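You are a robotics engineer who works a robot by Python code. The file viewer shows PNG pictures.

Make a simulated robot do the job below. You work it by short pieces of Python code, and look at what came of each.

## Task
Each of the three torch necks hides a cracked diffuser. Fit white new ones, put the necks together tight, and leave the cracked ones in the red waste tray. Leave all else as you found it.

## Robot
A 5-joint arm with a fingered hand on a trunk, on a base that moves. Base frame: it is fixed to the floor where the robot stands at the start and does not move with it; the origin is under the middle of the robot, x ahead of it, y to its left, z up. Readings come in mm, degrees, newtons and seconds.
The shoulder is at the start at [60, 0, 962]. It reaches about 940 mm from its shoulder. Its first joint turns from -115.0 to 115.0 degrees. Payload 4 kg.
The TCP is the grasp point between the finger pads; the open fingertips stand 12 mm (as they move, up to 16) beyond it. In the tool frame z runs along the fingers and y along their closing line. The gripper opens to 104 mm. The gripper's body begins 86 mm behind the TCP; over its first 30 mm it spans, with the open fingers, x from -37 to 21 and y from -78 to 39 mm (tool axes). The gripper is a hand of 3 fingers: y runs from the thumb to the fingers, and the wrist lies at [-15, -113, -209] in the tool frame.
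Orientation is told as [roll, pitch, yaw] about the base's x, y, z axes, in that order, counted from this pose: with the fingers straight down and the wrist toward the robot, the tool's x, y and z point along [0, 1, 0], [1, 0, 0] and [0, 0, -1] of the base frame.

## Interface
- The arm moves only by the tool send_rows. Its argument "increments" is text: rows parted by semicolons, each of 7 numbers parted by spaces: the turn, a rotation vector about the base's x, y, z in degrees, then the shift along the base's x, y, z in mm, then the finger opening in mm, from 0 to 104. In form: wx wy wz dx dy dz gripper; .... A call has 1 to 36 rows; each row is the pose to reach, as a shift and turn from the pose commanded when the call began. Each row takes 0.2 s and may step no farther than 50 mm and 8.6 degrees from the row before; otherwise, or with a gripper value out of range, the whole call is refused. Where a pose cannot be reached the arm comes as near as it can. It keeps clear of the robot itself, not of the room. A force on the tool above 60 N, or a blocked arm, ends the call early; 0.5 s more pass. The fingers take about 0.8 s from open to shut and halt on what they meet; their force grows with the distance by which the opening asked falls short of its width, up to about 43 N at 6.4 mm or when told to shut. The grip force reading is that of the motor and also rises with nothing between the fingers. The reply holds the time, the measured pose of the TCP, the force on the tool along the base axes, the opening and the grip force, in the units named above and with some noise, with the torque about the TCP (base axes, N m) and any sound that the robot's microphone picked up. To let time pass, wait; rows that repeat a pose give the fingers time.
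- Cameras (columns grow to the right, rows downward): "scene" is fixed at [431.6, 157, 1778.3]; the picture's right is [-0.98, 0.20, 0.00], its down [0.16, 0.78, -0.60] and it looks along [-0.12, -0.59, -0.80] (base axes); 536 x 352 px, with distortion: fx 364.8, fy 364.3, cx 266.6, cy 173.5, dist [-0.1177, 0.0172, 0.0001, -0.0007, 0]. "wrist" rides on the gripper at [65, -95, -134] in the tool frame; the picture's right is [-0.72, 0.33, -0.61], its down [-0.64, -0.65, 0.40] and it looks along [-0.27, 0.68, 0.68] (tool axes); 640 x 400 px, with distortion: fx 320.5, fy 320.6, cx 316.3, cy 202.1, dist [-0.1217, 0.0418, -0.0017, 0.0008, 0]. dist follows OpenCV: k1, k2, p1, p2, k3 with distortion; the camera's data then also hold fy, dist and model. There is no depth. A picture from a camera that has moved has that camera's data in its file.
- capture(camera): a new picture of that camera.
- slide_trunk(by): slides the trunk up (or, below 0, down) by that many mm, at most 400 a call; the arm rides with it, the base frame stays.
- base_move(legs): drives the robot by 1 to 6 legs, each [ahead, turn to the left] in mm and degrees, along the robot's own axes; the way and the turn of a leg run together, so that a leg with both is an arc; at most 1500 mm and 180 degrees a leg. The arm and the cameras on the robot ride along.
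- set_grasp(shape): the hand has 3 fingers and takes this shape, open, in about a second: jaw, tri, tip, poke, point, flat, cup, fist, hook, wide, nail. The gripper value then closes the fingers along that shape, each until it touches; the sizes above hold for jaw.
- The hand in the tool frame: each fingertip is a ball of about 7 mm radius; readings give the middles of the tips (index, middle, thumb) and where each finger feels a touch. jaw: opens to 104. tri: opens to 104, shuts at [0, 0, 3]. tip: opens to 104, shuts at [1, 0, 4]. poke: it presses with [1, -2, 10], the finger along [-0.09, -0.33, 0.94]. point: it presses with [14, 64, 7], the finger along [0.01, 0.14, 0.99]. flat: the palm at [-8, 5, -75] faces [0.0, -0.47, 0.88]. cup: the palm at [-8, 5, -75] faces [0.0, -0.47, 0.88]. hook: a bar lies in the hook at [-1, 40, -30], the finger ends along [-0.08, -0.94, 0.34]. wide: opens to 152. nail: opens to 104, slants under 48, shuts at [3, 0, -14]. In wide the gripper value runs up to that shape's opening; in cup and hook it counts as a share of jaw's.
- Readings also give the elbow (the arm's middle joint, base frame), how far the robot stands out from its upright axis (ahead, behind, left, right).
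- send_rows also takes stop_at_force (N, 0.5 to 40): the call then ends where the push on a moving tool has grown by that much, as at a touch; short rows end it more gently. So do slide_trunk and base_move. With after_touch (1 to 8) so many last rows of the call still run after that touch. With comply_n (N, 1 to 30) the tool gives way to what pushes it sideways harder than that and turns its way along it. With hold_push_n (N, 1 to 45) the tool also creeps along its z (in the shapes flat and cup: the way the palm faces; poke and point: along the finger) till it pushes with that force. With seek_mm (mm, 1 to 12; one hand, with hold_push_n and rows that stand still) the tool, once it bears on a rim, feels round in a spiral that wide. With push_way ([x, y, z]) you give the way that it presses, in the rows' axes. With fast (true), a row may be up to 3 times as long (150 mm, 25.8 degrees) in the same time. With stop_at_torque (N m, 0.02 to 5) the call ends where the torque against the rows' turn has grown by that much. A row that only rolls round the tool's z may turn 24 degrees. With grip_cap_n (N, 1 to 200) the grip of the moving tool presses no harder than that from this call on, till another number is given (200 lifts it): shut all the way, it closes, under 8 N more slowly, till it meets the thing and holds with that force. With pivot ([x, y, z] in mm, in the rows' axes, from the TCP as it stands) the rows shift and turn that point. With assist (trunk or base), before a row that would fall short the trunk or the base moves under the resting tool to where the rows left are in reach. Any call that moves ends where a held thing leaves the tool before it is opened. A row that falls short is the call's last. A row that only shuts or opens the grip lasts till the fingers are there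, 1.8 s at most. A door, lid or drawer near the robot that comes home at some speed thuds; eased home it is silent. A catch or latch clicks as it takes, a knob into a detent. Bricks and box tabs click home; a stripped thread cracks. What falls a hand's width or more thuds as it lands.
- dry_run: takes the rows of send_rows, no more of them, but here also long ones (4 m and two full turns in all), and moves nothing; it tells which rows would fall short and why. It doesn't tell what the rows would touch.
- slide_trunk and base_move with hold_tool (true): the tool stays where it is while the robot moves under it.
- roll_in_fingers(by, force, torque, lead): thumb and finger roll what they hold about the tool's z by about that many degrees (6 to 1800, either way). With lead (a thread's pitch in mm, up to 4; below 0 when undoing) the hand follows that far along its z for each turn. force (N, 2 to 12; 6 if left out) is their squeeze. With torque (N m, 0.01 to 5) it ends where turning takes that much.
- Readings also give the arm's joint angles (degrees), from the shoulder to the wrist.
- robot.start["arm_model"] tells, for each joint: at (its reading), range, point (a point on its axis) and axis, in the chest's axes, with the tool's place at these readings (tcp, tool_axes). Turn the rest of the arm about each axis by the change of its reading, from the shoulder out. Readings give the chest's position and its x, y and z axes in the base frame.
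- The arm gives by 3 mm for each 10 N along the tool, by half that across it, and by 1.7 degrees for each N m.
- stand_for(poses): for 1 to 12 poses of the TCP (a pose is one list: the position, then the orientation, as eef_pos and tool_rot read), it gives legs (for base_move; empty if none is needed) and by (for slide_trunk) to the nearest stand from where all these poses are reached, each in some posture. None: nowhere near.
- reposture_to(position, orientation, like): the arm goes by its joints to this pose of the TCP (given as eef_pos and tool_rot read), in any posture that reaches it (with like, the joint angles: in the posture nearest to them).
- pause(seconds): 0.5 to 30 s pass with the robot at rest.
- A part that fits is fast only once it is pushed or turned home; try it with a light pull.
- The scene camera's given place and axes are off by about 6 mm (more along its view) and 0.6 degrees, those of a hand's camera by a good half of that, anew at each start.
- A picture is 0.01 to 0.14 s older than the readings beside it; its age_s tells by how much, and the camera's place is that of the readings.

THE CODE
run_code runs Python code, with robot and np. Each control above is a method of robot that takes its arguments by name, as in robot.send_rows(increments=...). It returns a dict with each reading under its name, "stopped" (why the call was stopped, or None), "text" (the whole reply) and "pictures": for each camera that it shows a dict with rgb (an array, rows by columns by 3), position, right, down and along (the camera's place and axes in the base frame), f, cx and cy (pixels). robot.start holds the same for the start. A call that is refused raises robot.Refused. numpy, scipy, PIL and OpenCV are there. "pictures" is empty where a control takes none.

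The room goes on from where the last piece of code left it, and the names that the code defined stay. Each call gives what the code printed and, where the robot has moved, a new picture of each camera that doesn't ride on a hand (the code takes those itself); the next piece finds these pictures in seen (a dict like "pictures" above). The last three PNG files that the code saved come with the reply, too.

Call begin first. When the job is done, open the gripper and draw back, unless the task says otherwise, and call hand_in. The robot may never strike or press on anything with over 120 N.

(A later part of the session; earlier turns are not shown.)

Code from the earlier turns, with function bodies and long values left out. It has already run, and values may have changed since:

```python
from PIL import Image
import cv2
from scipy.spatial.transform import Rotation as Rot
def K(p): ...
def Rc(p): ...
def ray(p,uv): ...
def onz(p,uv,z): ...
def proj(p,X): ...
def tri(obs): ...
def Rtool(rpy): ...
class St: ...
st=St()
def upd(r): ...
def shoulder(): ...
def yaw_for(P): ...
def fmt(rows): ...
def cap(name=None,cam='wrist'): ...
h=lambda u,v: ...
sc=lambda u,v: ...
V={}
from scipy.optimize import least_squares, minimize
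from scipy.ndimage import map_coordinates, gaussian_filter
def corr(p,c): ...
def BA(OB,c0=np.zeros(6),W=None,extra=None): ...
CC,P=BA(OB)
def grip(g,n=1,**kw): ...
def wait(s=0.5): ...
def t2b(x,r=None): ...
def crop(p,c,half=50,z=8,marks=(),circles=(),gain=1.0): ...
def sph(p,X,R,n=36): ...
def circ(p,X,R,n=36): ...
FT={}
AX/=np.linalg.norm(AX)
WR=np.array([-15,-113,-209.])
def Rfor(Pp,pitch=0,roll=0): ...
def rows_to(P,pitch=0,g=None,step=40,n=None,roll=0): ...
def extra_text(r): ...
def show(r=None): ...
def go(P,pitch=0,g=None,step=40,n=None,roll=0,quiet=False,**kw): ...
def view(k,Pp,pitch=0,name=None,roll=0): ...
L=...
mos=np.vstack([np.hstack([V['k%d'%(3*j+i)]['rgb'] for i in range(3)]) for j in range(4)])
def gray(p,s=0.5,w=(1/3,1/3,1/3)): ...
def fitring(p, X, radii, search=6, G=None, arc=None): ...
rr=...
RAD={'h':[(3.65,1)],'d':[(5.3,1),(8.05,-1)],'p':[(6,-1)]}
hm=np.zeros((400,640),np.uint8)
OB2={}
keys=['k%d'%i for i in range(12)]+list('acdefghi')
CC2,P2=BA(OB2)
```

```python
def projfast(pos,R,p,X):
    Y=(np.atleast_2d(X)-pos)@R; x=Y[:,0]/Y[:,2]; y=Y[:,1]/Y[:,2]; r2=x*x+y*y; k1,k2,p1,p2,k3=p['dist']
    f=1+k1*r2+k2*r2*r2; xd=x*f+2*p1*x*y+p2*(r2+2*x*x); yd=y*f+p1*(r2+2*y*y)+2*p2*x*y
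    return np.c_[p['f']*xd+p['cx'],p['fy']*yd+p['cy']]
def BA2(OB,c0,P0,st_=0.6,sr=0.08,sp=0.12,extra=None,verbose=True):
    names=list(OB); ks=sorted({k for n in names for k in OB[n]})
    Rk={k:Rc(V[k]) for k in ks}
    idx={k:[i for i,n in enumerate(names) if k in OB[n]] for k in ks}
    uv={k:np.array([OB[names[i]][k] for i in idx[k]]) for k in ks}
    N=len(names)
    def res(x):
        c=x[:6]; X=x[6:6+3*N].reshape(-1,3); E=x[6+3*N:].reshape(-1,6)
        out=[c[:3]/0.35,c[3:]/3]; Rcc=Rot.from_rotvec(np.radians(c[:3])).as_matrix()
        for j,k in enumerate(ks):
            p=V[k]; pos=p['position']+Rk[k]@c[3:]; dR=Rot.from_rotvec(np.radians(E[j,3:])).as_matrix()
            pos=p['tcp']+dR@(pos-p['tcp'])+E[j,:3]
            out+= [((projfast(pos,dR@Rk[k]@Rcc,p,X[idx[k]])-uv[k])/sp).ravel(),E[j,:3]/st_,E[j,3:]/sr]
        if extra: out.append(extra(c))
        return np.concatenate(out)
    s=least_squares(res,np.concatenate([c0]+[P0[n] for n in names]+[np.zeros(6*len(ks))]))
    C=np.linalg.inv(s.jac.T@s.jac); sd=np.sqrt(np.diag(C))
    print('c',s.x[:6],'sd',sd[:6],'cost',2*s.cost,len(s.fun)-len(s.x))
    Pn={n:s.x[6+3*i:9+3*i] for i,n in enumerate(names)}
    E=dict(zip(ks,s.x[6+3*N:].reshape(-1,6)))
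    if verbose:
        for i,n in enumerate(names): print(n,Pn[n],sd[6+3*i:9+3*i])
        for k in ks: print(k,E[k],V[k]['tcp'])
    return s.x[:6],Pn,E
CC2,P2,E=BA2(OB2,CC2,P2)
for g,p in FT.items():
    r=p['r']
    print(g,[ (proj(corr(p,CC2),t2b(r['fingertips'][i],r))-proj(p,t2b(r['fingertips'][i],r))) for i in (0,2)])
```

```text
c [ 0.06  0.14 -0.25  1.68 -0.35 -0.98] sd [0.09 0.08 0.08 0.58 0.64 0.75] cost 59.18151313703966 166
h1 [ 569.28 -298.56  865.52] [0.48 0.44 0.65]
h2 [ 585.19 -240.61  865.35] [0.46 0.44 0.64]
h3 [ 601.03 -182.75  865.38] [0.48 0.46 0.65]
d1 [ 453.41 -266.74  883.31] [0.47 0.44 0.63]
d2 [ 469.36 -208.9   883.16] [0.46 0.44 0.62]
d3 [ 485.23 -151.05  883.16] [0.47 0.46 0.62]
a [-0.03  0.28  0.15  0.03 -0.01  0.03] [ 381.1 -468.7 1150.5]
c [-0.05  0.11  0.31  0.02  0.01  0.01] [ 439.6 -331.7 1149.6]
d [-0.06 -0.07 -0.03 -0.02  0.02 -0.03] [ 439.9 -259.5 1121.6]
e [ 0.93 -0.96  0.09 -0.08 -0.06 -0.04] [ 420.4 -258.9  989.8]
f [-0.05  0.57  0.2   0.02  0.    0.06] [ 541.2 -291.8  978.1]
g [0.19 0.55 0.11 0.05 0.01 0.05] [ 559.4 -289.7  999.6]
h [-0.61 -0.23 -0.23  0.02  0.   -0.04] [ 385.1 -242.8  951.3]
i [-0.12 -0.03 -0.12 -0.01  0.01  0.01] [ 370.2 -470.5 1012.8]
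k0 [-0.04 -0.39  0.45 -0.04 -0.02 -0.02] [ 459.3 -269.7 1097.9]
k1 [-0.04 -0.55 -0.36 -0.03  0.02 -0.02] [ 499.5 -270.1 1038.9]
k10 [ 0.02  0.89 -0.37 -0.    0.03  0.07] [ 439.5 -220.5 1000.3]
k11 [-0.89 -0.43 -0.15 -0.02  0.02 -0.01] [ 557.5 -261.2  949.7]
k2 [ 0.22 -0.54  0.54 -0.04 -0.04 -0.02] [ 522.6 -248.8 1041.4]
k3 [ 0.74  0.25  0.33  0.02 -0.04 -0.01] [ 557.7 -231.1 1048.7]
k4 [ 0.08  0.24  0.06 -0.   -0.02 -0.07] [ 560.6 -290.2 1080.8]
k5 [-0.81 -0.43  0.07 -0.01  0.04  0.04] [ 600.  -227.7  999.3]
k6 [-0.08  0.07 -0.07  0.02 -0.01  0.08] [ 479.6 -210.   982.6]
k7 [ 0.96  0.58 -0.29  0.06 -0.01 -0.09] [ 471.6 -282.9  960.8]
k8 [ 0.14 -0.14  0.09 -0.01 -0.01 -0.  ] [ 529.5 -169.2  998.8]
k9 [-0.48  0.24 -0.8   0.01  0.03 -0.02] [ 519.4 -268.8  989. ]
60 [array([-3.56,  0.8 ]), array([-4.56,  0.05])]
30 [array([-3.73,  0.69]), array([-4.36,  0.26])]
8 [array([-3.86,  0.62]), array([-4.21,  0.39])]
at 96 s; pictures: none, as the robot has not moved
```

```python
for k in ['e','k7','k11','k3']:
    p=V[k]; R=Rtool(p['rot']); print(k,R.T@(p['position']-p['tcp']))
pf=FT[30]; Xf=t2b(pf['r']['fingertips'][0],pf['r']); uvf=proj(pf,Xf)+[-3.4,-0.4]
ex=lambda c:(proj(corr(pf,c),Xf)-uvf)/0.7
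CC,P2,E=BA2(OB2,CC2,P2,extra=ex,verbose=False); P.update(P2)
L=[([450,-450,1100],0,0),([460,-480,1100],15,0),([420,-560,1100],0,0),([430,-600,1100],15,0),([380,-680,1100],0,0),([400,-710,1100],15,0),([370,-660,1080],-5,0),([400,-550,1085],0,-20),([430,-440,1085],0,-20)]
for i,(Pp,pi,ro) in enumerate(L): view('m%d'%i,Pp,pi,roll=ro)
go([450,-440,1110])
mos=np.vstack([np.hstack([V['m%d'%(3*j+i)]['rgb'] for i in range(3)]) for j in range(3)])
Image.fromarray(mos).save('a.png')
```

```text
e [  65.85  -95.51 -135.05]
k7 [  65.91  -95.32 -135.3 ]
k11 [  65.94  -92.79 -135.08]
k3 [  66.05  -93.72 -135.28]
c [ 0.08  0.16 -0.24  1.51  0.09 -1.  ] sd [0.09 0.07 0.08 0.43 0.49 0.74] cost 60.432202867058244 168
t 99.1 pos [449.0, -451.5, 1100.2] rot [-0.1, 0.0, -18.0] F [0.5, -0.2, 0.7] M [0.07, 0.02, -0.01] w 98.5 ff 0.1 mean force: [0.02, -0.01, 0.08]
t 101.2 pos [461.4, -479.9, 1099.6] rot [0.0, 14.8, -20.7] F [0.1, 0.3, 0.2] M [-0.01, -0.02, 0.0] w 98.5 ff 0.0 mean force: [-0.18, -0.14, 0.0]
t 103.5 pos [420.6, -558.3, 1098.7] rot [0.0, 0.3, -30.7] F [-0.3, 0.2, -0.5] M [0.0, 0.02, 0.03] w 98.5 ff 0.1 mean force: [0.1, -0.03, 0.21]
t 105.6 pos [430.1, -600.4, 1101.9] rot [-0.2, 15.0, -33.9] F [0.9, -0.9, 0.0] M [-0.01, -0.02, -0.02] w 98.5 ff 0.1 mean force: [0.23, 0.07, 0.24]
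t 108.2 pos [380.0, -680.0, 1099.0] rot [0.0, 0.0, -43.8] F [-0.2, -0.4, -0.5] M [0.04, -0.01, 0.0] w 98.5 ff 0.0 mean force: [-0.06, -0.26, -0.33]
t 110.4 pos [398.8, -710.5, 1100.0] rot [0.0, 14.9, -44.5] F [0.2, 0.0, -0.4] M [0.0, 0.01, -0.02] w 98.5 ff 0.0 mean force: [-0.04, -0.11, -0.12]
t 112.8 pos [369.4, -661.0, 1080.2] rot [-0.1, -4.8, -42.9] F [-0.1, -0.1, 0.6] M [0.0, 0.02, -0.03] w 98.5 ff 0.1 mean force: [0.34, 0.2, 0.2]
t 115.9 pos [399.6, -550.0, 1085.2] rot [-11.7, 1.5, -13.7] F [-0.1, -0.2, -0.6] M [-0.03, -0.01, -0.01] w 98.5 ff 0.0 mean force: [-0.11, -0.21, 0.0]
t 118.0 pos [430.9, -438.0, 1082.1] rot [-11.8, 2.1, 0.2] F [0.1, -0.3, 0.1] M [0.01, 0.0, -0.02] w 98.5 ff 0.2 mean force: [0.15, -0.04, 0.09]
t 119.3 pos [449.6, -441.2, 1113.4] rot [0.1, -0.3, -17.0] F [-0.3, 0.0, -0.8] M [0.05, -0.02, 0.01] w 98.5 ff 0.1
at 119 s; pictures: scene, a.png
```

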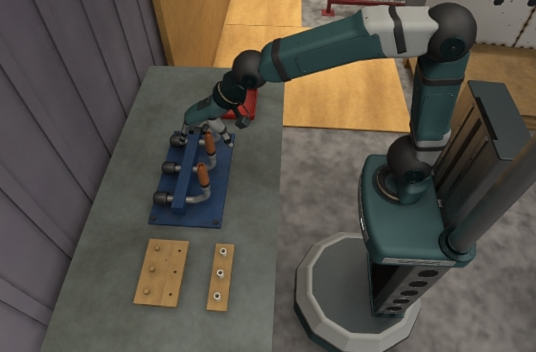

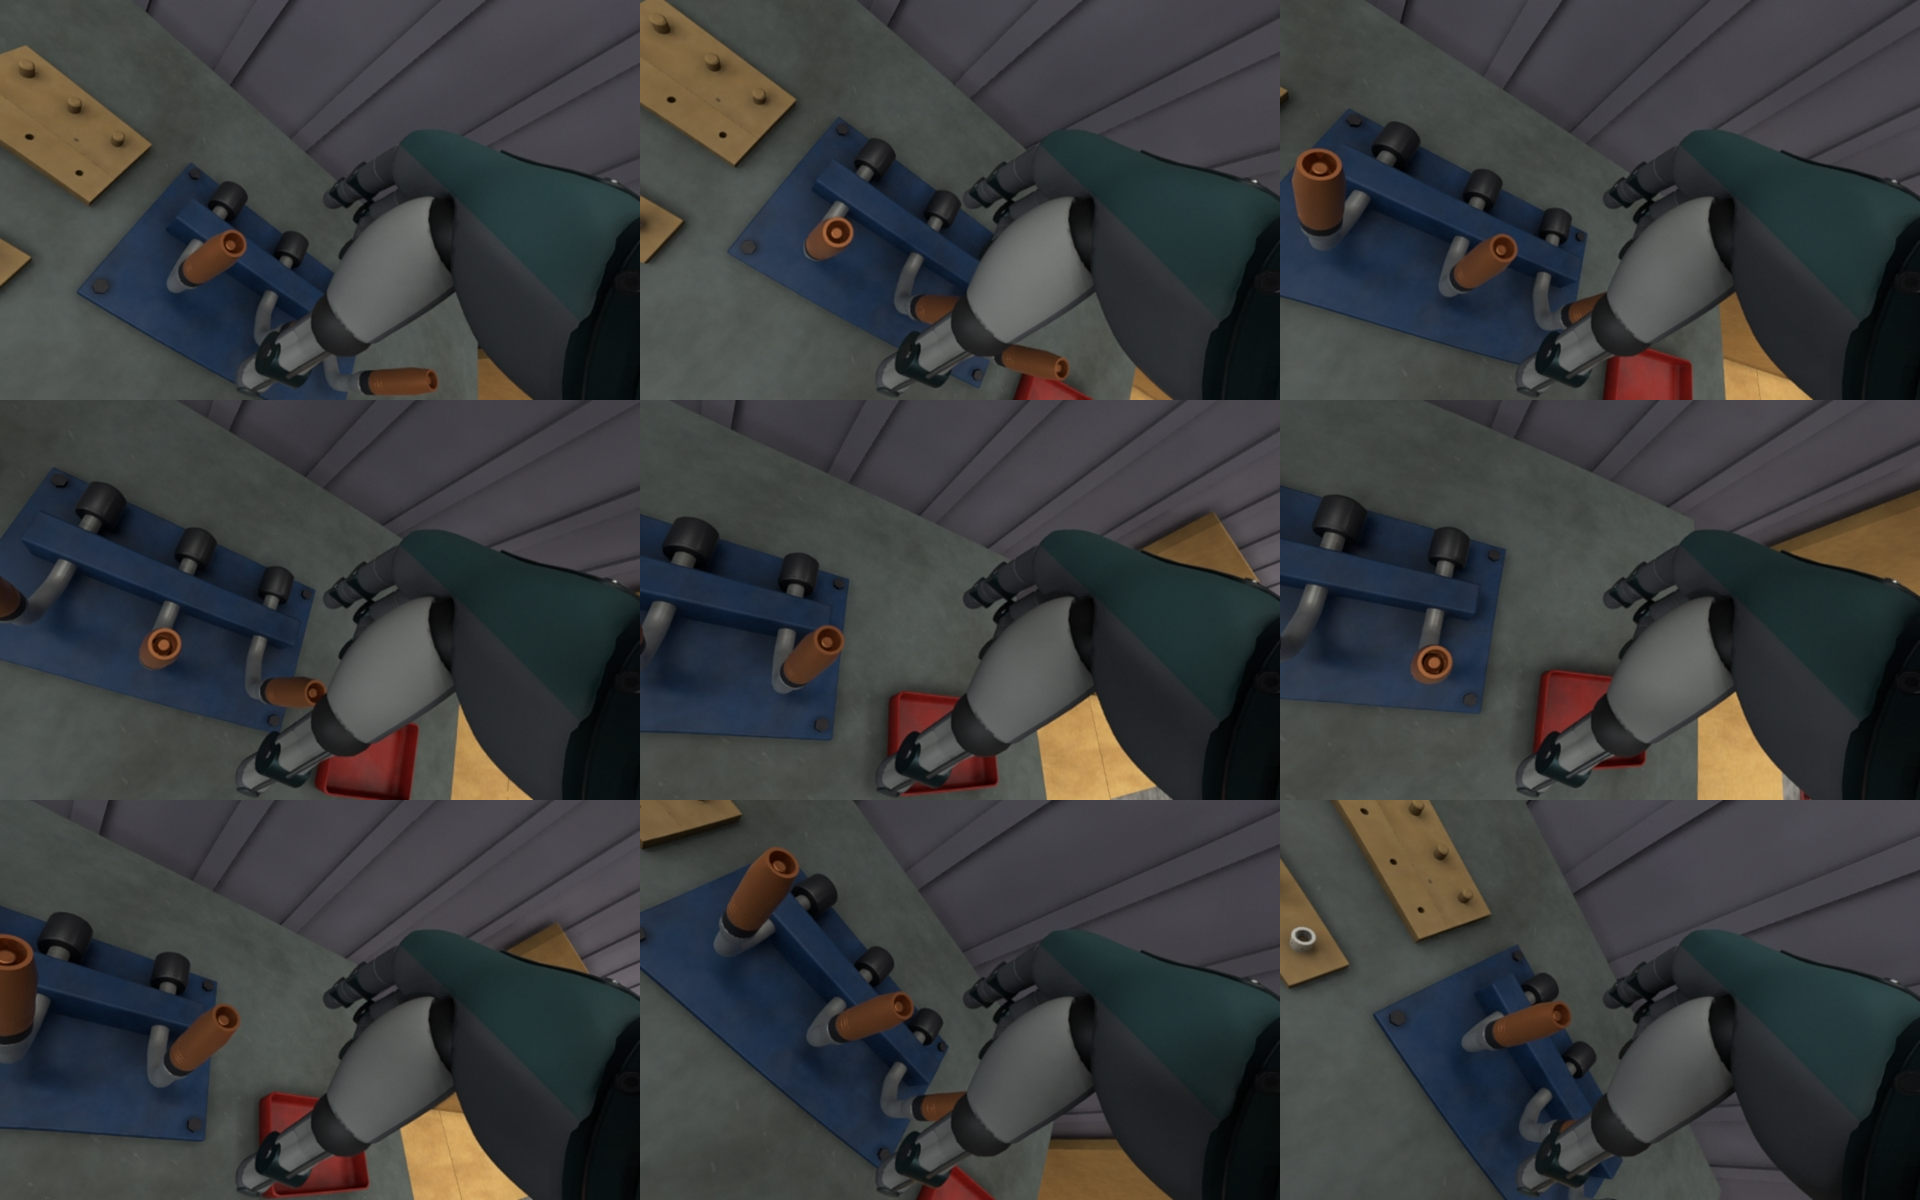

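```python
A=[]
for k in sorted(E):
    p=V[k]; R=Rtool(p['rot']); ct=R.T@(p['position']-p['tcp']); et=R.T@E[k][:3]
    rv=Rot.from_matrix(R.T@Rc(p)@(Rtool(V['a']['rot']).T@Rc(V['a'])).T).as_rotvec(degrees=True)
    print(k,ct,et,ct+et,rv,p['r']['joint angles'] if 'r' in p else ''); A.append(np.r_[ct,et,ct+et])
A=np.array(A);print(A.mean(0),A.std(0))
for k in ['m%d'%i for i in range(9)]:
    p=V[k]; R=Rtool(p['rot']); print(k,R.T@(p['position']-p['tcp']))
```

```text
a [  64.59  -95.08 -135.07] [ 0.23 -0.14 -0.15] [  64.82  -95.22 -135.21] [0. 0. 0.] 
c [  65.61  -93.51 -135.75] [ 0.09 -0.09 -0.29] [  65.7   -93.6  -136.04] [ 0.13  0.02 -0.07] 
d [  64.88  -93.76 -134.76] [-0.06 -0.1   0.04] [  64.82  -93.87 -134.72] [ 0.07 -0.02 -0.08] 
e [  65.85  -95.51 -135.05] [-1.02  0.89 -0.09] [  64.83  -94.62 -135.15] [ 0.11  0.06 -0.12] 
f [  64.66  -95.87 -135.76] [ 0.57 -0.03 -0.26] [  65.24  -95.9  -136.02] [ 0.06 -0.02 -0.22] 
g [  65.22  -96.22 -135.04] [ 0.55  0.2  -0.16] [  65.77  -96.02 -135.2 ] [0.09 0.01 0.01] 
h [  65.96  -92.14 -135.89] [-0.13 -0.63  0.08] [  65.83  -92.77 -135.81] [-0.02 -0.01 -0.14] 
i [  66.74  -95.03 -136.12] [-0.11 -0.06  0.11] [  66.63  -95.09 -136.01] [ 0.06  0.12 -0.21] 
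k0 [  66.22  -94.63 -134.32] [-0.39 -0.09 -0.45] [  65.83  -94.72 -134.76] [ 0.1 -0.  -0. ] [-19.1, 0.3, 0.0, 116.1, 0.0, 26.6, -0.1]
k1 [  66.47  -94.47 -135.92] [-0.7   0.26  0.1 ] [  65.77  -94.21 -135.82] [-0.05 -0.09 -0.11] [-17.0, 10.0, 0.0, 115.7, 0.0, 17.6, 29.8]
k10 [  64.22  -94.95 -135.63] [0.89 0.08 0.35] [  65.11  -94.88 -135.28] [-0.03 -0.01 -0.1 ] [-25.1, 4.2, 0.0, 135.7, 0.0, -9.2, -0.1]
k11 [  65.94  -92.79 -135.08] [-0.36 -0.89  0.07] [  65.57  -93.68 -135.  ] [ 0.05 -0.   -0.1 ] [-19.4, 27.5, 0.0, 105.9, 0.0, 9.5, -0.2]
k2 [  67.45  -96.27 -134.46] [-0.55 -0.16 -0.36] [  66.89  -96.43 -134.82] [-0.09 -0.12  0.07] [-22.9, 14.5, 0.0, 107.9, 0.0, 20.8, -29.7]
k3 [  66.05  -93.72 -135.28] [-0.1   0.59 -0.52] [  65.95  -93.13 -135.8 ] [ 0.15 -0.19 -0.07] [-23.9, 31.5, 0.0, 76.9, 0.0, 54.2, -25.1]
k4 [  65.64  -95.29 -135.53] [ 0.19  0.03 -0.02] [  65.82  -95.26 -135.55] [ 0.05 -0.12 -0.14] [-15.2, 31.6, 0.0, 71.6, 0.0, 64.9, 24.9]
k5 [  65.78  -94.74 -135.21] [-0.33 -0.67  0.47] [  65.45  -95.41 -134.75] [0.09 0.01 0.01] [-22.1, 55.9, 0.0, 42.5, 0.0, 79.6, 0.3]
k6 [  66.12  -94.31 -134.68] [ 0.1  -0.04  0.04] [  66.22  -94.35 -134.64] [ 0.21 -0.08 -0.1 ] [-25.6, 14.6, 0.0, 119.4, 0.0, 9.1, 0.2]
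k7 [  65.91  -95.32 -135.3 ] [0.55 1.03 0.26] [  66.46  -94.29 -135.04] [ 0.09 -0.16 -0.14] [-17.6, 14.8, 0.0, 123.6, 0.0, 4.8, -0.3]
k8 [  67.16  -95.74 -134.08] [-0.12  0.26 -0.23] [  67.04  -95.48 -134.31] [ 0.02 -0.2  -0.13] [-27.0, 19.9, 0.0, 110.4, 0.0, 12.6, 39.9]
k9 [  64.4   -96.07 -136.02] [0.92 0.07 0.63] [  65.32  -96.01 -135.39] [0.01 0.01 0.01] [-21.8, 22.1, 0.0, 103.6, 0.0, 27.4, -44.9]
[  65.74  -94.77 -135.25    0.01    0.03   -0.02   65.75  -94.75 -135.27] [0.86 1.1  0.57 0.5  0.45 0.29 0.64 0.98 0.51]
m0 [  66.18  -92.66 -135.02]
m1 [  67.4   -96.33 -134.76]
m2 [  65.6  -94.9 -134.9]
m3 [  64.7   -94.09 -135.17]
m4 [  64.31  -95.48 -135.1 ]
m5 [  67.18  -95.09 -135.51]
m6 [  66.4   -94.64 -135.11]
m7 [  67.57  -94.4  -136.61]
m8 [  64.09  -94.51 -134.87]
at 119 s; pictures: none, as the robot has not moved
```

```python
def rel(d,n=1,g=None,w=(0,0,0),**kw):
    g=st.g if g is None else g; st.g=g
    rows=[list(np.array(w)*i/n)+list(np.array(d,float)*i/n)+[g] for i in range(1,n+1)]
    return upd(robot.send_rows(increments=fmt(rows),**kw))
T=[]
def rec():
    r=wait(0.5); p=cap(); q=corr(p,CC)
    uv,_=fitring(q,P['h1'],RAD['h'],search=4)
    print(r['eef_pos'],r['tool_rot'],p['position'],r['joint angles'],uv,r['elbow']); T.append(p)
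rec()
for d in [(0,0,0),(0,0,0),(0,0,1),(0,0,5),(0,0,30),(0,0,30),(0,0,-20)]:
    rel(d); rel(-np.array(d)); rec()
```

```text
[449.5, -441.0, 1113.4] [0.1, -0.5, -17.0] [ 379.6 -351.7 1247.5] [1.1, 0.4, 0.0, 113.5, 0.0, 28.7, 0.0] [ 88.12 183.02] [11.1, -323.0, 1429.4]
[449.4, -441.0, 1113.4] [0.1, -0.5, -17.0] [ 379.6 -351.7 1247.5] [1.1, 0.4, 0.0, 113.5, 0.0, 28.7, 0.0] [ 88.17 182.83] [11.1, -323.0, 1429.4]
[449.4, -441.0, 1113.4] [0.1, -0.5, -17.0] [ 379.6 -351.7 1247.5] [1.1, 0.4, 0.0, 113.5, 0.0, 28.7, 0.0] [ 88.17 182.83] [11.1, -323.0, 1429.4]
[449.8, -442.3, 1112.8] [0.1, -0.5, -17.0] [ 379.7 -351.5 1247.3] [1.1, 0.5, 0.0, 113.5, 0.0, 28.7, 0.0] [ 88.34 182.94] [11.1, -323.0, 1429.4]
[448.2, -441.0, 1112.0] [0.1, -0.5, -17.0] [ 376.2 -350.3 1247.2] [1.0, 0.3, 0.0, 113.7, 0.0, 28.7, 0.0] [ 89.6  182.63] [8.4, -324.5, 1430.2]
[451.5, -441.1, 1112.4] [0.1, -0.5, -16.9] [ 377.8 -349.  1246.3] [0.9, 0.6, 0.0, 113.4, 0.0, 28.6, 0.1] [ 89.21 183.99] [11.3, -323.7, 1432.4]
[452.0, -441.3, 1112.6] [0.1, -0.5, -16.9] [ 377.7 -348.9 1246.8] [0.9, 0.6, 0.0, 113.4, 0.0, 28.7, 0.1] [ 89.29 184.14] [12.2, -324.0, 1433.7]
[450.3, -440.0, 1111.3] [0.1, -0.5, -16.9] [ 377.7 -349.7 1244.6] [0.9, 0.6, 0.0, 113.6, 0.0, 28.5, 0.1] [ 89.63 183.62] [9.1, -324.3, 1431.8]
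at 130 s; pictures: scene
```

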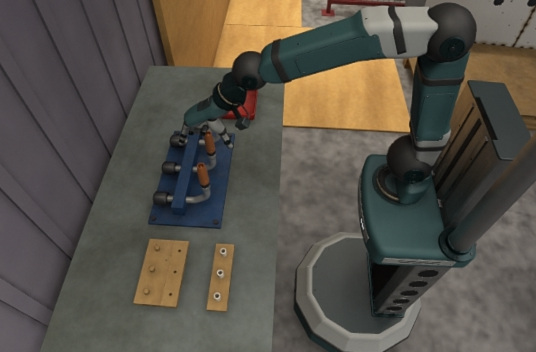

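```python
RG=(0.6,0.4,0.0)
pk={'n1':{'m0':(232,244),'m1':(197,233),'m2':(39,165),'m7':(141,63),'m8':(278,216)},'n2':{'m2':(222,248),'m3':(164,245),'m7':(258,206)},'n3':{'m4':(188,240),'m5':(154,262),'m6':(226,218),'m0':(431,381)}}
for n in pk:
    P[n],e=tri([(corr(V[k],CC),uv) for k,uv in pk[n].items()]); print(n,P[n],e)
for n,k in [('n3','m5'),('n2','m3'),('n1','m1')]:
    p=corr(V[k],CC); G=gray(p,0.3,RG); uv,_=fitring(p,P[n],[(6.8,1)],G=G)
    X=onz(p,uv,P[n][2]); rr=np.arange(1,12,0.5)
    print(n,k,[int(np.median(map_coordinates(G,circ(p,X,r)[:,::-1].T,order=1))) for r in rr])
print(rr)
p=corr(V['j'],CC); X=P['n3']
cs=[(circ(p,X-[0,0,d],r),(0,255,0)) for d,r in [(0,9),(20,12),(40,12),(60,12),(70,12),(80,12)]]
Image.fromarray(crop(p,proj(p,X-[0,0,45]),half=70,z=7,circles=cs,gain=1.8)).save('a.png')
p=corr(V['i'],CC); X=P['n1']
cs=[(circ(p,X-[0,0,d],r),(0,255,0)) for d,r in [(0,9),(20,12),(40,12),(60,12),(70,12),(80,12)]]
Image.fromarray(crop(p,proj(p,X-[0,0,45]),half=70,z=7,circles=cs,gain=1.8)).save('b.png')
p=corr(V['m5'],CC)
Image.fromarray(crop(p,proj(p,P['n3']),half=30,z=12,gain=1.8)).save('c.png')
```

```text
n1 [ 470.54 -426.2  1048.95] [2.0, 1.05, 0.54, 0.22, 1.93]
n2 [ 444.01 -533.54 1042.68] [0.78, 0.6, 0.24]
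n3 [ 413.89 -638.62 1048.13] [0.71, 0.79, 0.81, 0.82]
n3 m5 [124, 124, 122, 117, 90, 60, 44, 44, 44, 45, 46, 49, 63, 92, 115, 124, 120, 101, 71, 59, 59, 61]
n2 m3 [123, 122, 120, 110, 89, 61, 54, 54, 45, 41, 45, 48, 59, 84, 108, 119, 118, 103, 82, 65, 61, 59]
n1 m1 [127, 126, 122, 108, 85, 60, 46, 45, 45, 43, 44, 47, 65, 95, 120, 125, 118, 99, 77, 69, 69, 68]
[ 1.   1.5  2.   2.5  3.   3.5  4.   4.5  5.   5.5  6.   6.5  7.   7.5  8.   8.5  9.   9.5 10.  10.5 11.  11.5]
at 130 s; pictures: a.png, b.png, c.png
```

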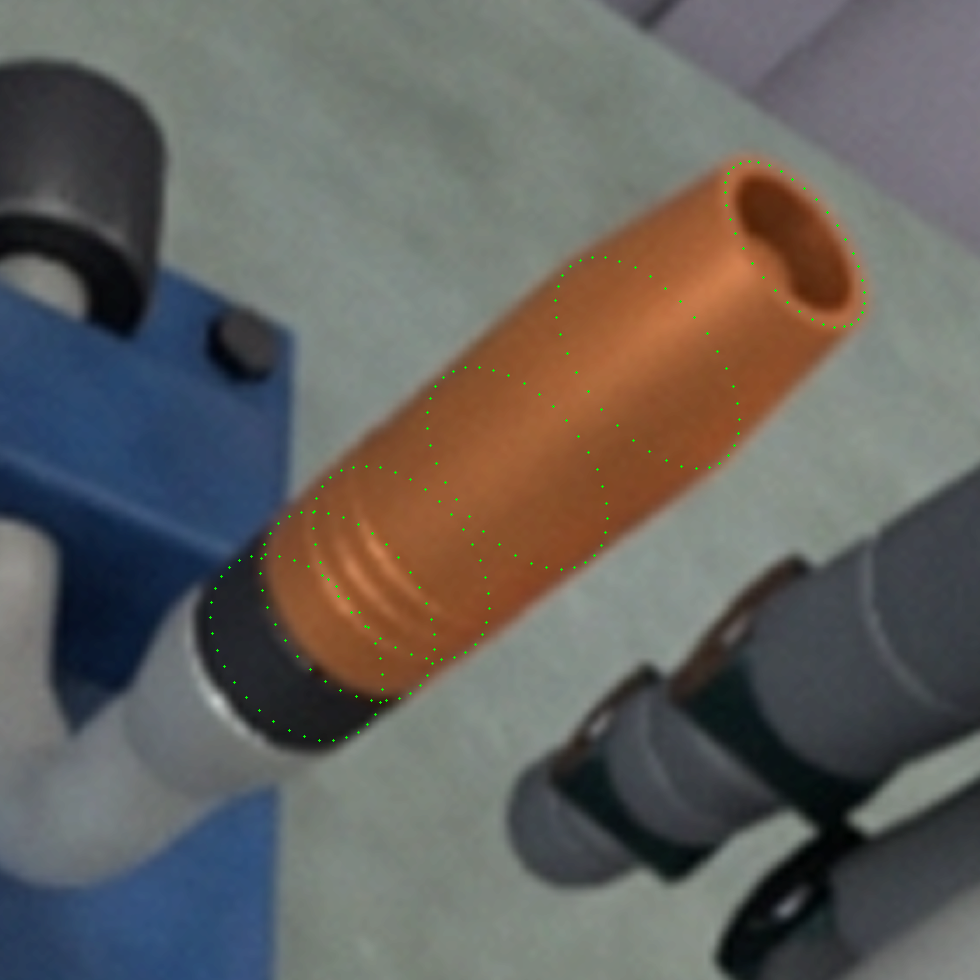

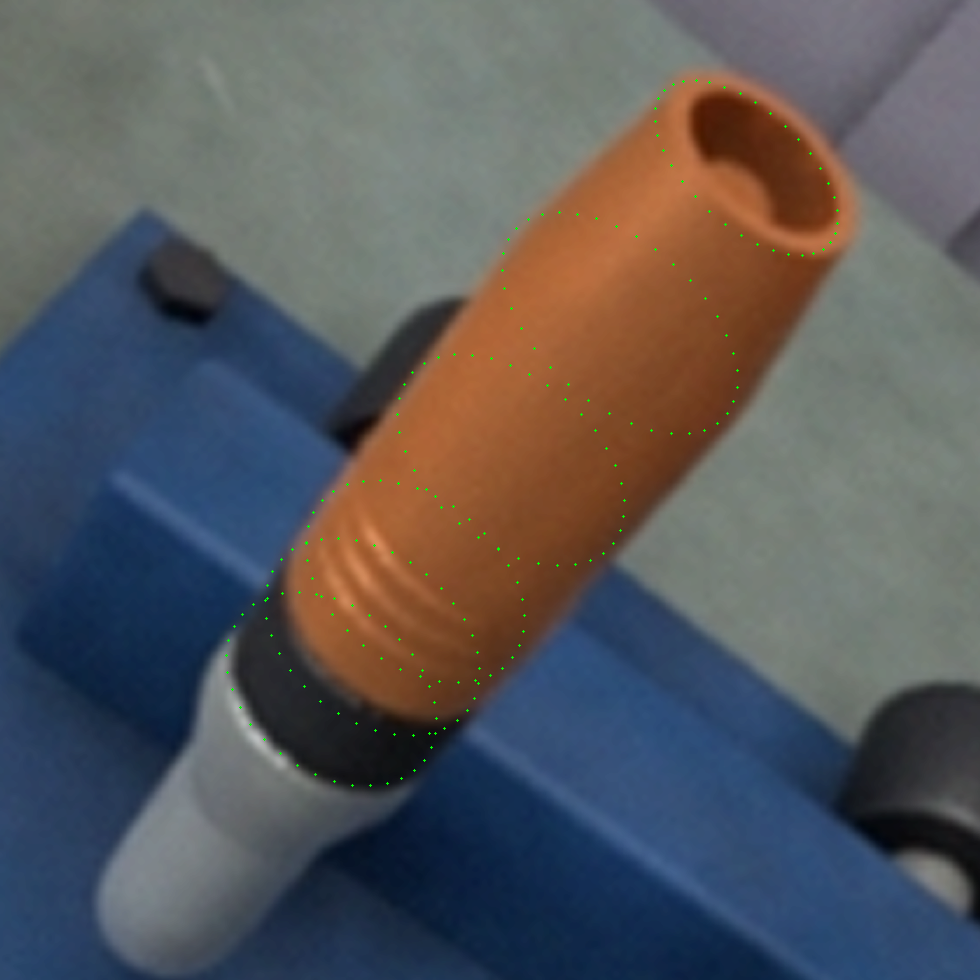

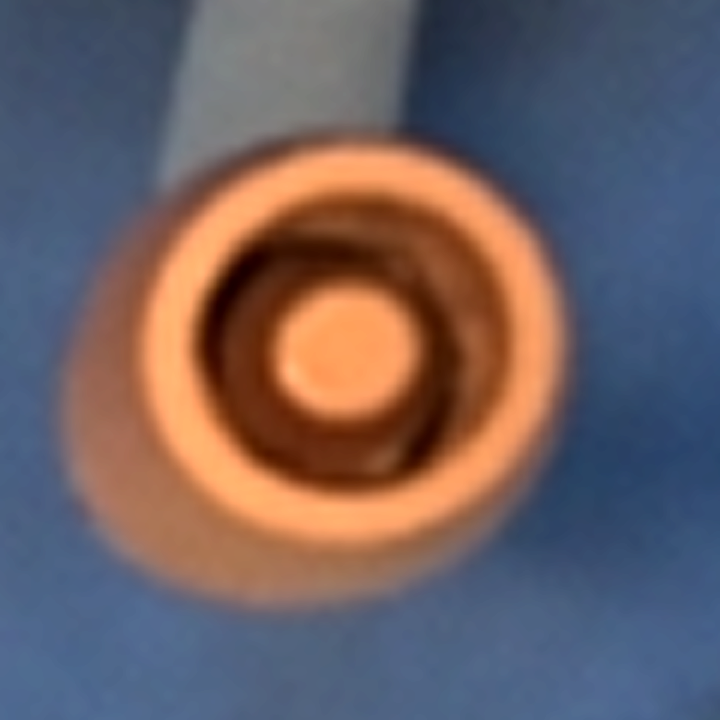

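```python
RAD['n']=[(7.3,1),(9.6,-1)]
P['n2']=(P['n1']+P['n3'])/2
keys=['k%d'%i for i in range(12)]+list('abcdefghij')+['m%d'%i for i in range(9)]
def visible(p,X,r):
    if (X-p['position'])@p['along']<50: return False
    d=(X-p['position']); d/=np.linalg.norm(d)
    if d@p['along']<0.55: return False
    e=circ(p,X,r)
    if e[:,0].min()<2 or e[:,0].max()>637 or e[:,1].min()<2 or e[:,1].max()>397: return False
    return not hm[e[:,1].astype(int),e[:,0].astype(int)].any()
for i in (1,2,3): P['p%d'%i]=P['h%d'%i]+np.array([57.8,-15.9,12.5])
OB3={}
for n in ['h1','h2','h3','d1','d2','d3','n1','n2','n3','p1','p2','p3']:
    OB3[n]={}
    for k in keys:
        p=corr(V[k],CC)
        if not visible(p,P[n],RAD[n[0]][-1][0]+2): continue
        uv,s=fitring(p,P[n],RAD[n[0]],search=5 if n[0]!='p' else 2,G=gray(p,0.5,RG) if n[0]=='n' else None)
        if s>(2 if n[0]!='p' else 0.8): OB3[n][k]=uv
    print(n,list(OB3[n]))
OB4={n:o for n,o in OB3.items() if n[0]!='p'}
CC3,P3,E=BA2(OB4,CC,P,extra=ex,sp=0.15)
```

```text
h1 ['k0', 'k1', 'k2', 'k3', 'k4', 'k7', 'k9', 'a', 'c', 'd', 'e', 'f', 'g', 'i', 'm0', 'm1', 'm8']
h2 ['k0', 'k1', 'k2', 'k3', 'k4', 'k5', 'k6', 'k7', 'k9', 'k10', 'k11', 'a', 'c', 'd', 'e', 'f', 'g', 'h', 'i', 'm0', 'm1', 'm8']
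h3 ['k0', 'k1', 'k2', 'k3', 'k4', 'k5', 'k6', 'k7', 'k8', 'k9', 'k10', 'k11', 'c', 'd', 'e', 'f', 'g', 'h', 'm8']
d1 ['k0', 'k2', 'k3', 'k4', 'k5', 'k7', 'k9', 'c', 'd', 'e', 'g', 'h', 'm8']
d2 ['k0', 'k1', 'k2', 'k3', 'k4', 'k5', 'k6', 'k7', 'k9', 'k10', 'k11', 'c', 'd', 'e', 'f', 'g', 'h']
d3 ['k0', 'k1', 'k2', 'k3', 'k4', 'k5', 'k6', 'k7', 'k9', 'k10', 'c', 'd', 'e', 'g', 'h']
n1 ['a', 'd', 'i', 'm0', 'm1', 'm2', 'm7', 'm8']
n2 ['a', 'b', 'm2', 'm3', 'm7']
n3 ['b', 'j', 'm0', 'm1', 'm4', 'm5', 'm6']
p1 ['k0', 'k1', 'k2', 'k4', 'k9', 'a', 'c', 'd', 'f', 'i', 'm0', 'm1', 'm8']
p2 ['k0', 'k1', 'k2', 'k3', 'k4', 'k7', 'k10', 'k11', 'a', 'c', 'd', 'e', 'f', 'g', 'm0', 'm1', 'm8']
p3 ['k0', 'k1', 'k2', 'k3', 'k4', 'k5', 'k6', 'k7', 'k9', 'k10', 'k11', 'c', 'd', 'e', 'f', 'g', 'h', 'm0', 'm1']
c [ 0.11  0.12 -0.23  1.68  0.13  0.15] sd [0.07 0.06 0.05 0.37 0.41 0.52] cost 105.28422175420202 221
h1 [ 569.5  -298.52  865.26] [0.39 0.34 0.56]
h2 [ 585.39 -240.73  865.09] [0.4  0.35 0.56]
h3 [ 601.19 -183.    865.15] [0.42 0.37 0.57]
d1 [ 453.92 -266.88  882.9 ] [0.35 0.3  0.54]
d2 [ 469.81 -209.15  882.79] [0.36 0.31 0.53]
d3 [ 485.63 -151.4   882.84] [0.38 0.33 0.54]
n1 [ 471.96 -427.22 1048.89] [0.4  0.35 0.57]
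n2 [ 443.38 -533.36 1048.15] [0.48 0.45 0.8 ]
n3 [ 414.15 -639.54 1048.06] [0.41 0.53 0.7 ]
a [ 0.79  1.01 -0.08 -0.02  0.04  0.07] [ 381.1 -468.7 1150.5]
b [ 0.9  -0.26  0.38 -0.01 -0.04 -0.01] [ 359.1 -600.9 1149.9]
c [0.02 0.24 0.03 0.02 0.01 0.01] [ 439.6 -331.7 1149.6]
d [-0.22 -0.2  -0.31  0.01 -0.02 -0.04] [ 439.9 -259.5 1121.6]
e [ 1.02 -0.91  0.18 -0.07 -0.06 -0.04] [ 420.4 -258.9  989.8]
f [-0.15  0.76  0.23  0.02  0.    0.05] [ 541.2 -291.8  978.1]
g [0.35 0.7  0.2  0.05 0.   0.06] [ 559.4 -289.7  999.6]
h [-0.53 -0.21 -0.2   0.01  0.   -0.04] [ 385.1 -242.8  951.3]
i [ 0.12  0.53 -0.16 -0.01  0.01  0.02] [ 370.2 -470.5 1012.8]
j [-0.1  -0.41  0.53 -0.   -0.02 -0.01] [ 329.6 -599.1 1009.1]
k0 [-0.03 -0.39  0.3  -0.03 -0.01 -0.01] [ 459.3 -269.7 1097.9]
k1 [ 0.   -0.5  -0.37 -0.02  0.02 -0.01] [ 499.5 -270.1 1038.9]
k10 [-0.1   0.8  -0.38  0.01  0.03  0.06] [ 439.5 -220.5 1000.3]
k11 [-1.01 -0.28 -0.03 -0.02  0.02 -0.01] [ 557.5 -261.2  949.7]
k2 [ 0.04 -0.56  0.45 -0.03 -0.03 -0.02] [ 522.6 -248.8 1041.4]
k3 [ 0.72  0.21  0.29  0.02 -0.04 -0.  ] [ 557.7 -231.1 1048.7]
k4 [ 0.24  0.28  0.01  0.01 -0.02 -0.05] [ 560.6 -290.2 1080.8]
k5 [-0.65 -0.4   0.22 -0.01  0.04  0.06] [ 600.  -227.7  999.3]
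k6 [-0.11  0.04  0.06  0.01 -0.01  0.07] [ 479.6 -210.   982.6]
k7 [ 1.02  0.75 -0.18  0.05 -0.01 -0.09] [ 471.6 -282.9  960.8]
k8 [ 0.16 -0.35  0.13 -0.02 -0.01 -0.01] [ 529.5 -169.2  998.8]
k9 [-0.61  0.33 -0.8  -0.    0.02 -0.02] [ 519.4 -268.8  989. ]
m0 [-2.02  0.28 -0.43  0.02  0.06  0.01] [ 449.  -451.5 1100.2]
m1 [ 0.78 -1.39 -0.64  0.03 -0.03 -0.01] [ 461.4 -479.9 1099.6]
m2 [-0.4  -0.61  0.58 -0.01  0.    0.02] [ 420.6 -558.3 1098.7]
m3 [-0.64  0.57 -0.12  0.01  0.01  0.02] [ 430.1 -600.4 1101.9]
m4 [ 0.31  0.57 -0.12  0.01 -0.    0.  ] [ 380. -680. 1099.]
m5 [-0.77 -0.44 -0.01 -0.01  0.01  0.01] [ 398.8 -710.5 1100. ]
m6 [ 0.06 -0.47  0.32 -0.   -0.   -0.01] [ 369.4 -661.  1080.2]
m7 [ 0.51 -0.18 -0.13  0.03 -0.01 -0.05] [ 399.6 -550.  1085.2]
m8 [ 0.32  0.5   0.04 -0.03 -0.01 -0.02] [ 430.9 -438.  1082.1]
at 130 s; pictures: none, as the robot has not moved
```

```python
CC=CC3; P.update(P3)
for n in ('n1','n2','n3'): P[n][2]=1048.4
for i in (1,2,3):
    n='p%d'%i; ob=[]
    for k,uv in OB3[n].items():
        q=corr(V[k],CC); q['position']=q['position']+E[k][:3]; ob.append((q,uv))
    P[n],e=tri(ob); print(n,P[n],np.round(e,1))
ts=[];Rs=[]
for k in keys:
    p=V[k]; q=corr(p,CC); R=Rtool(p['rot']); ts.append(R.T@(q['position']-p['tcp'])); Rs.append(R.T@Rc(q))
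tct=np.mean(ts,0); Rct=Rot.from_matrix(np.array(Rs)).mean().as_matrix(); print(tct,np.std(ts,0)); print(Rct.T)
def tcam(p):
    q=dict(p); q['position']=tct.copy(); q['right'],q['down'],q['along']=Rct.T; return q
def best(p):
    # picture with pose rebuilt from a fused TCP estimate
    q=corr(p,CC); Ra=Rtool(p['rot']); Rb=Rc(q)@Rct.T
    R=Rot.from_matrix(np.array([Ra,Rb])).mean().as_matrix()
    t=0.4*p['tcp']+0.6*(q['position']-Rb@tct)
    q['position']=t+R@tct; q['right'],q['down'],q['along']=(R@Rct).T; q['T']=t; q['R']=R; return q
ims=[]
for g,p in FT.items():
    q=tcam(p); cs=[(sph(q,np.array(p['r']['fingertips'][i]),7),(0,255,0)) for i in (0,2)]
    ims.append(crop(q,proj(q,[0,0,0]),half=70,z=5,circles=cs,gain=1.8))
Image.fromarray(np.hstack(ims)).save('a.png')
def look(s=0.5):
    wait(s); p=cap(); p['r']=st.r; return best(p)
def locate(q,n,kind=None,X=None,search=5):
    kind=kind or n[0]; X=P[n] if X is None else X
    uv,s=fitring(q,X,RAD[kind],search=search,G=gray(q,0.5,RG) if kind=='n' else None)
    return onz(q,uv,X[2]),s
go(P['n1']+[0,0,25],g=50); q=look(); X,s=locate(q,'n1'); print(q['T'],X,s,q['R'].T@(X-q['T']),st.r['fingertips'])
Image.fromarray(crop(q,proj(q,X),half=80,z=6,circles=[(circ(q,X,7.3),(0,255,0))],gain=1.6)).save('b.png')
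```

```text
p1 [ 626.73 -313.91  878.43] [0.4 0.2 0.2 0.1 0.2 0.4 0.4 0.4 0.2 0.3 0.4 0.4 0.4]
p2 [ 642.42 -256.12  878.47] [0.4 0.2 0.1 0.1 0.1 0.3 0.6 0.1 0.6 0.3 0.5 0.3 0.2 0.5 0.3 0.2 0.3]
p3 [ 657.91 -198.51  878.89] [0.5 0.1 0.3 0.2 0.2 0.4 0.2 0.5 0.1 0.4 0.  0.3 0.5 0.5 0.2 0.5 1.3 0.6 0.4]
[  64.47  -94.23 -136.06] [1.03 1.05 0.58]
[[-0.72  0.33 -0.62]
 [-0.64 -0.65  0.4 ]
 [-0.27  0.69  0.68]]
t 131.1 pos [471.9, -427.3, 1073.2] rot [-0.1, 0.3, -14.7] F [-0.9, 0.7, -0.1] M [-0.01, 0.01, 0.0] w 61.8 ff 0.1
[ 472.13 -426.99 1072.65] [ 472.24 -426.92 1048.4 ] 5.685654466096123 [ 0.1   0.17 24.25] [[-0.2, 26.6, 4.6], [-9.6, -3.9, -47.0], [-0.4, -30.2, 3.3]]
at 132 s; pictures: scene, b.png
```

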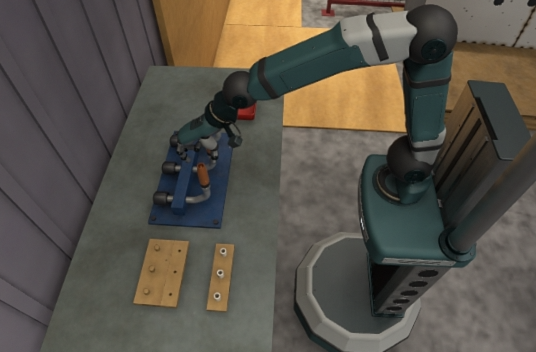

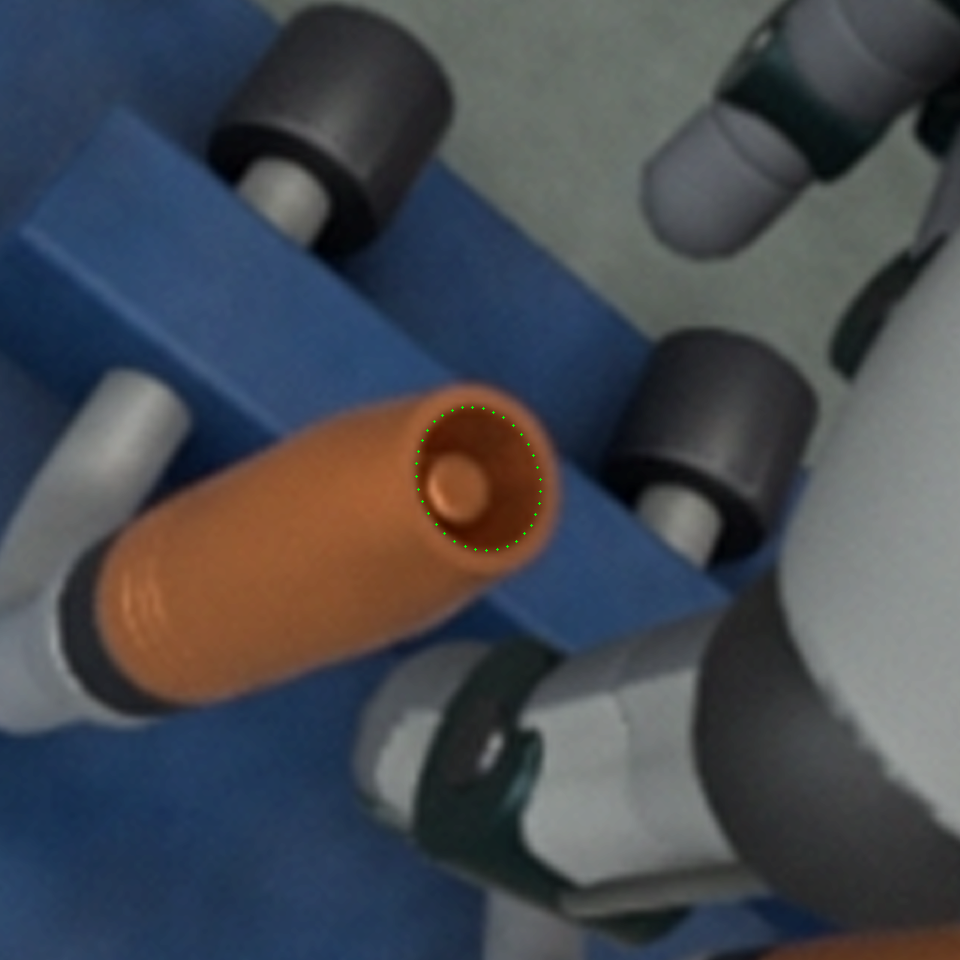

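```python
Image.fromarray(np.hstack(ims)).save('ft.png')
def slow(d,step=5,f=4,**kw):
    n=int(max(1,np.ceil(np.linalg.norm(d)/step))); r=rel(d,n,stop_at_force=f,**kw); return r
r=slow([0,0,-48]); show()
q=look(); print(q['T'],st.r['fingertips'])
cs=[(circ(q,P['n1']-[0,0,d],rr),(0,255,0)) for d,rr in [(0,9.6),(20,12.2),(40,12.2),(70,12.2)]]
Image.fromarray(crop(q,proj(q,q['T']),half=80,z=6,circles=cs,gain=1.6)).save('b.png')
```

```text
t 134.1 pos [472.0, -427.3, 1025.2] rot [-0.1, 0.2, -14.7] F [0.3, -0.4, -0.5] M [0.04, -0.02, 0.04] w 48.0 ff 0.2
[ 471.25 -427.89 1025.4 ] [[-0.1, 31.9, 3.2], [-9.6, -3.9, -47.0], [0.3, -33.6, 3.9]]
at 135 s; pictures: scene, b.png
```

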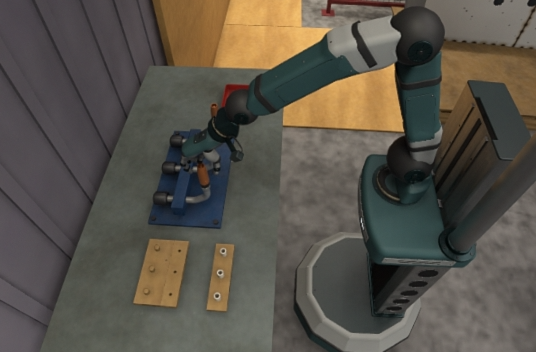

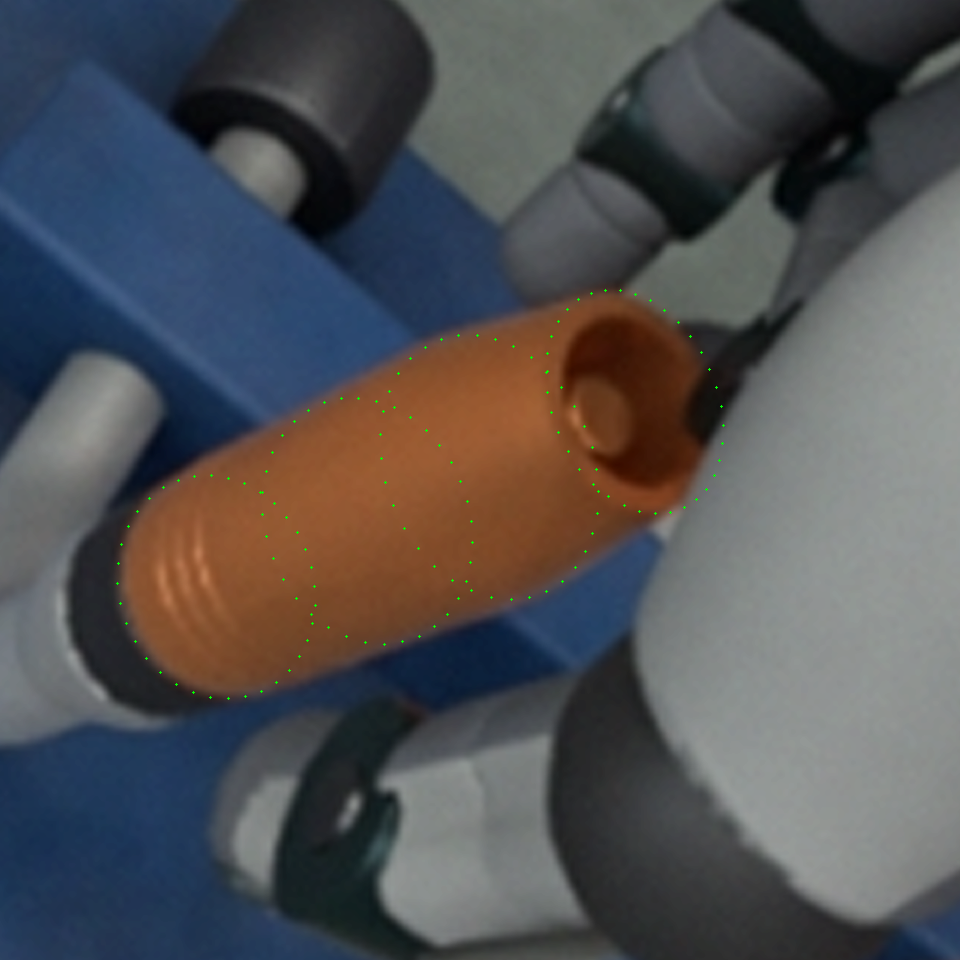

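```python
r=grip(0,grip_cap_n=14); show(); r=wait(); print(r['text'])
for i in range(3):
    r=rel([0,0,1]); r=wait(); show(); 
    if r['force'][2]<-8: break
print(r['fingertips'])
q=look()
cs=[(circ(q,P['n1']-[0,0,d],rr),(0,255,0)) for d,rr in [(0,9.6),(70,12.2)]]
Image.fromarray(crop(q,proj(q,q['T']),half=80,z=6,circles=cs,gain=1.6)).save('b.png')
```

```text
t 136.5 pos [472.4, -428.3, 1025.9] rot [-0.2, 0.2, -14.8] F [0.9, -1.6, 0.7] M [-0.03, -0.04, 0.01] w 17.5 ff 14.8 mean force: [0.44, -0.61, 0.16] touch: [[2.5, 13.4, 3.2], -, [2.2, -12.7, 2.7]]
t: 137.0
eef_pos: [472.4, -428.2, 1025.8]
tool_rot: [-0.2, 0.2, -14.8]
force: [1.5, -2.2, -0.9]
mean force: [0.88, -2.49, 0.02]
moment: [0.01, -0.03, -0.05]
grip_width: 17.9
finger_force: 14.1
shape: tip
fingertips: [[-0.1, 15.6, 4.1], [-8.0, -2.6, -56.9], [-0.1, -17.4, 3.5]]
touch: [[0.9, 12.9, 3.6], -, [1.8, -11.8, 3.1]]
joint angles: [-1.0, 9.7, 0.0, 117.6, 0.0, 15.9, -0.2]
elbow: [64.3, -333.9, 1419.8]
trunk travel left (down, up): [-605.0, 385.0]
robot x, y, heading: [-88.3, -297.1, -15.8]
stands out: [615.0, 286.0, 326.0, 326.0]
chest position: [-85.3, -295.1, 1092.3]
chest axes: [[0.9617, -0.2741, -0.0003], [0.2741, 0.9617, 0.0001], [0.0002, -0.0002, 1.0]]
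t 138.0 pos [472.8, -427.8, 1026.2] rot [-0.1, 0.1, -14.8] F [0.2, -2.8, -2.6] M [-0.07, -0.07, 0.0] w 17.9 ff 14.0 mean force: [-0.08, -2.0, -3.12] touch: [[2.5, 12.5, 4.3], -, [2.3, -12.2, 3.3]]
t 138.9 pos [471.7, -429.1, 1026.6] rot [-0.1, 0.2, -14.7] F [1.1, -2.0, -5.2] M [-0.04, 0.01, 0.0] w 17.9 ff 13.5 mean force: [0.86, -1.63, -5.58] touch: [[2.4, 12.3, 4.3], -, [1.3, -12.5, 3.1]]
t 140.0 pos [471.9, -428.6, 1028.2] rot [-0.1, 0.3, -14.7] F [-0.2, -2.0, -7.8] M [-0.02, -0.01, 0.01] w 17.8 ff 14.8 mean force: [-0.67, -2.32, -8.04] touch: [[2.0, 12.3, 4.4], -, [2.6, -12.5, 3.2]]
[[-0.1, 15.6, 4.1], [-8.4, -2.0, -58.3], [-0.1, -17.4, 3.5]]
at 141 s; pictures: scene, b.png
```

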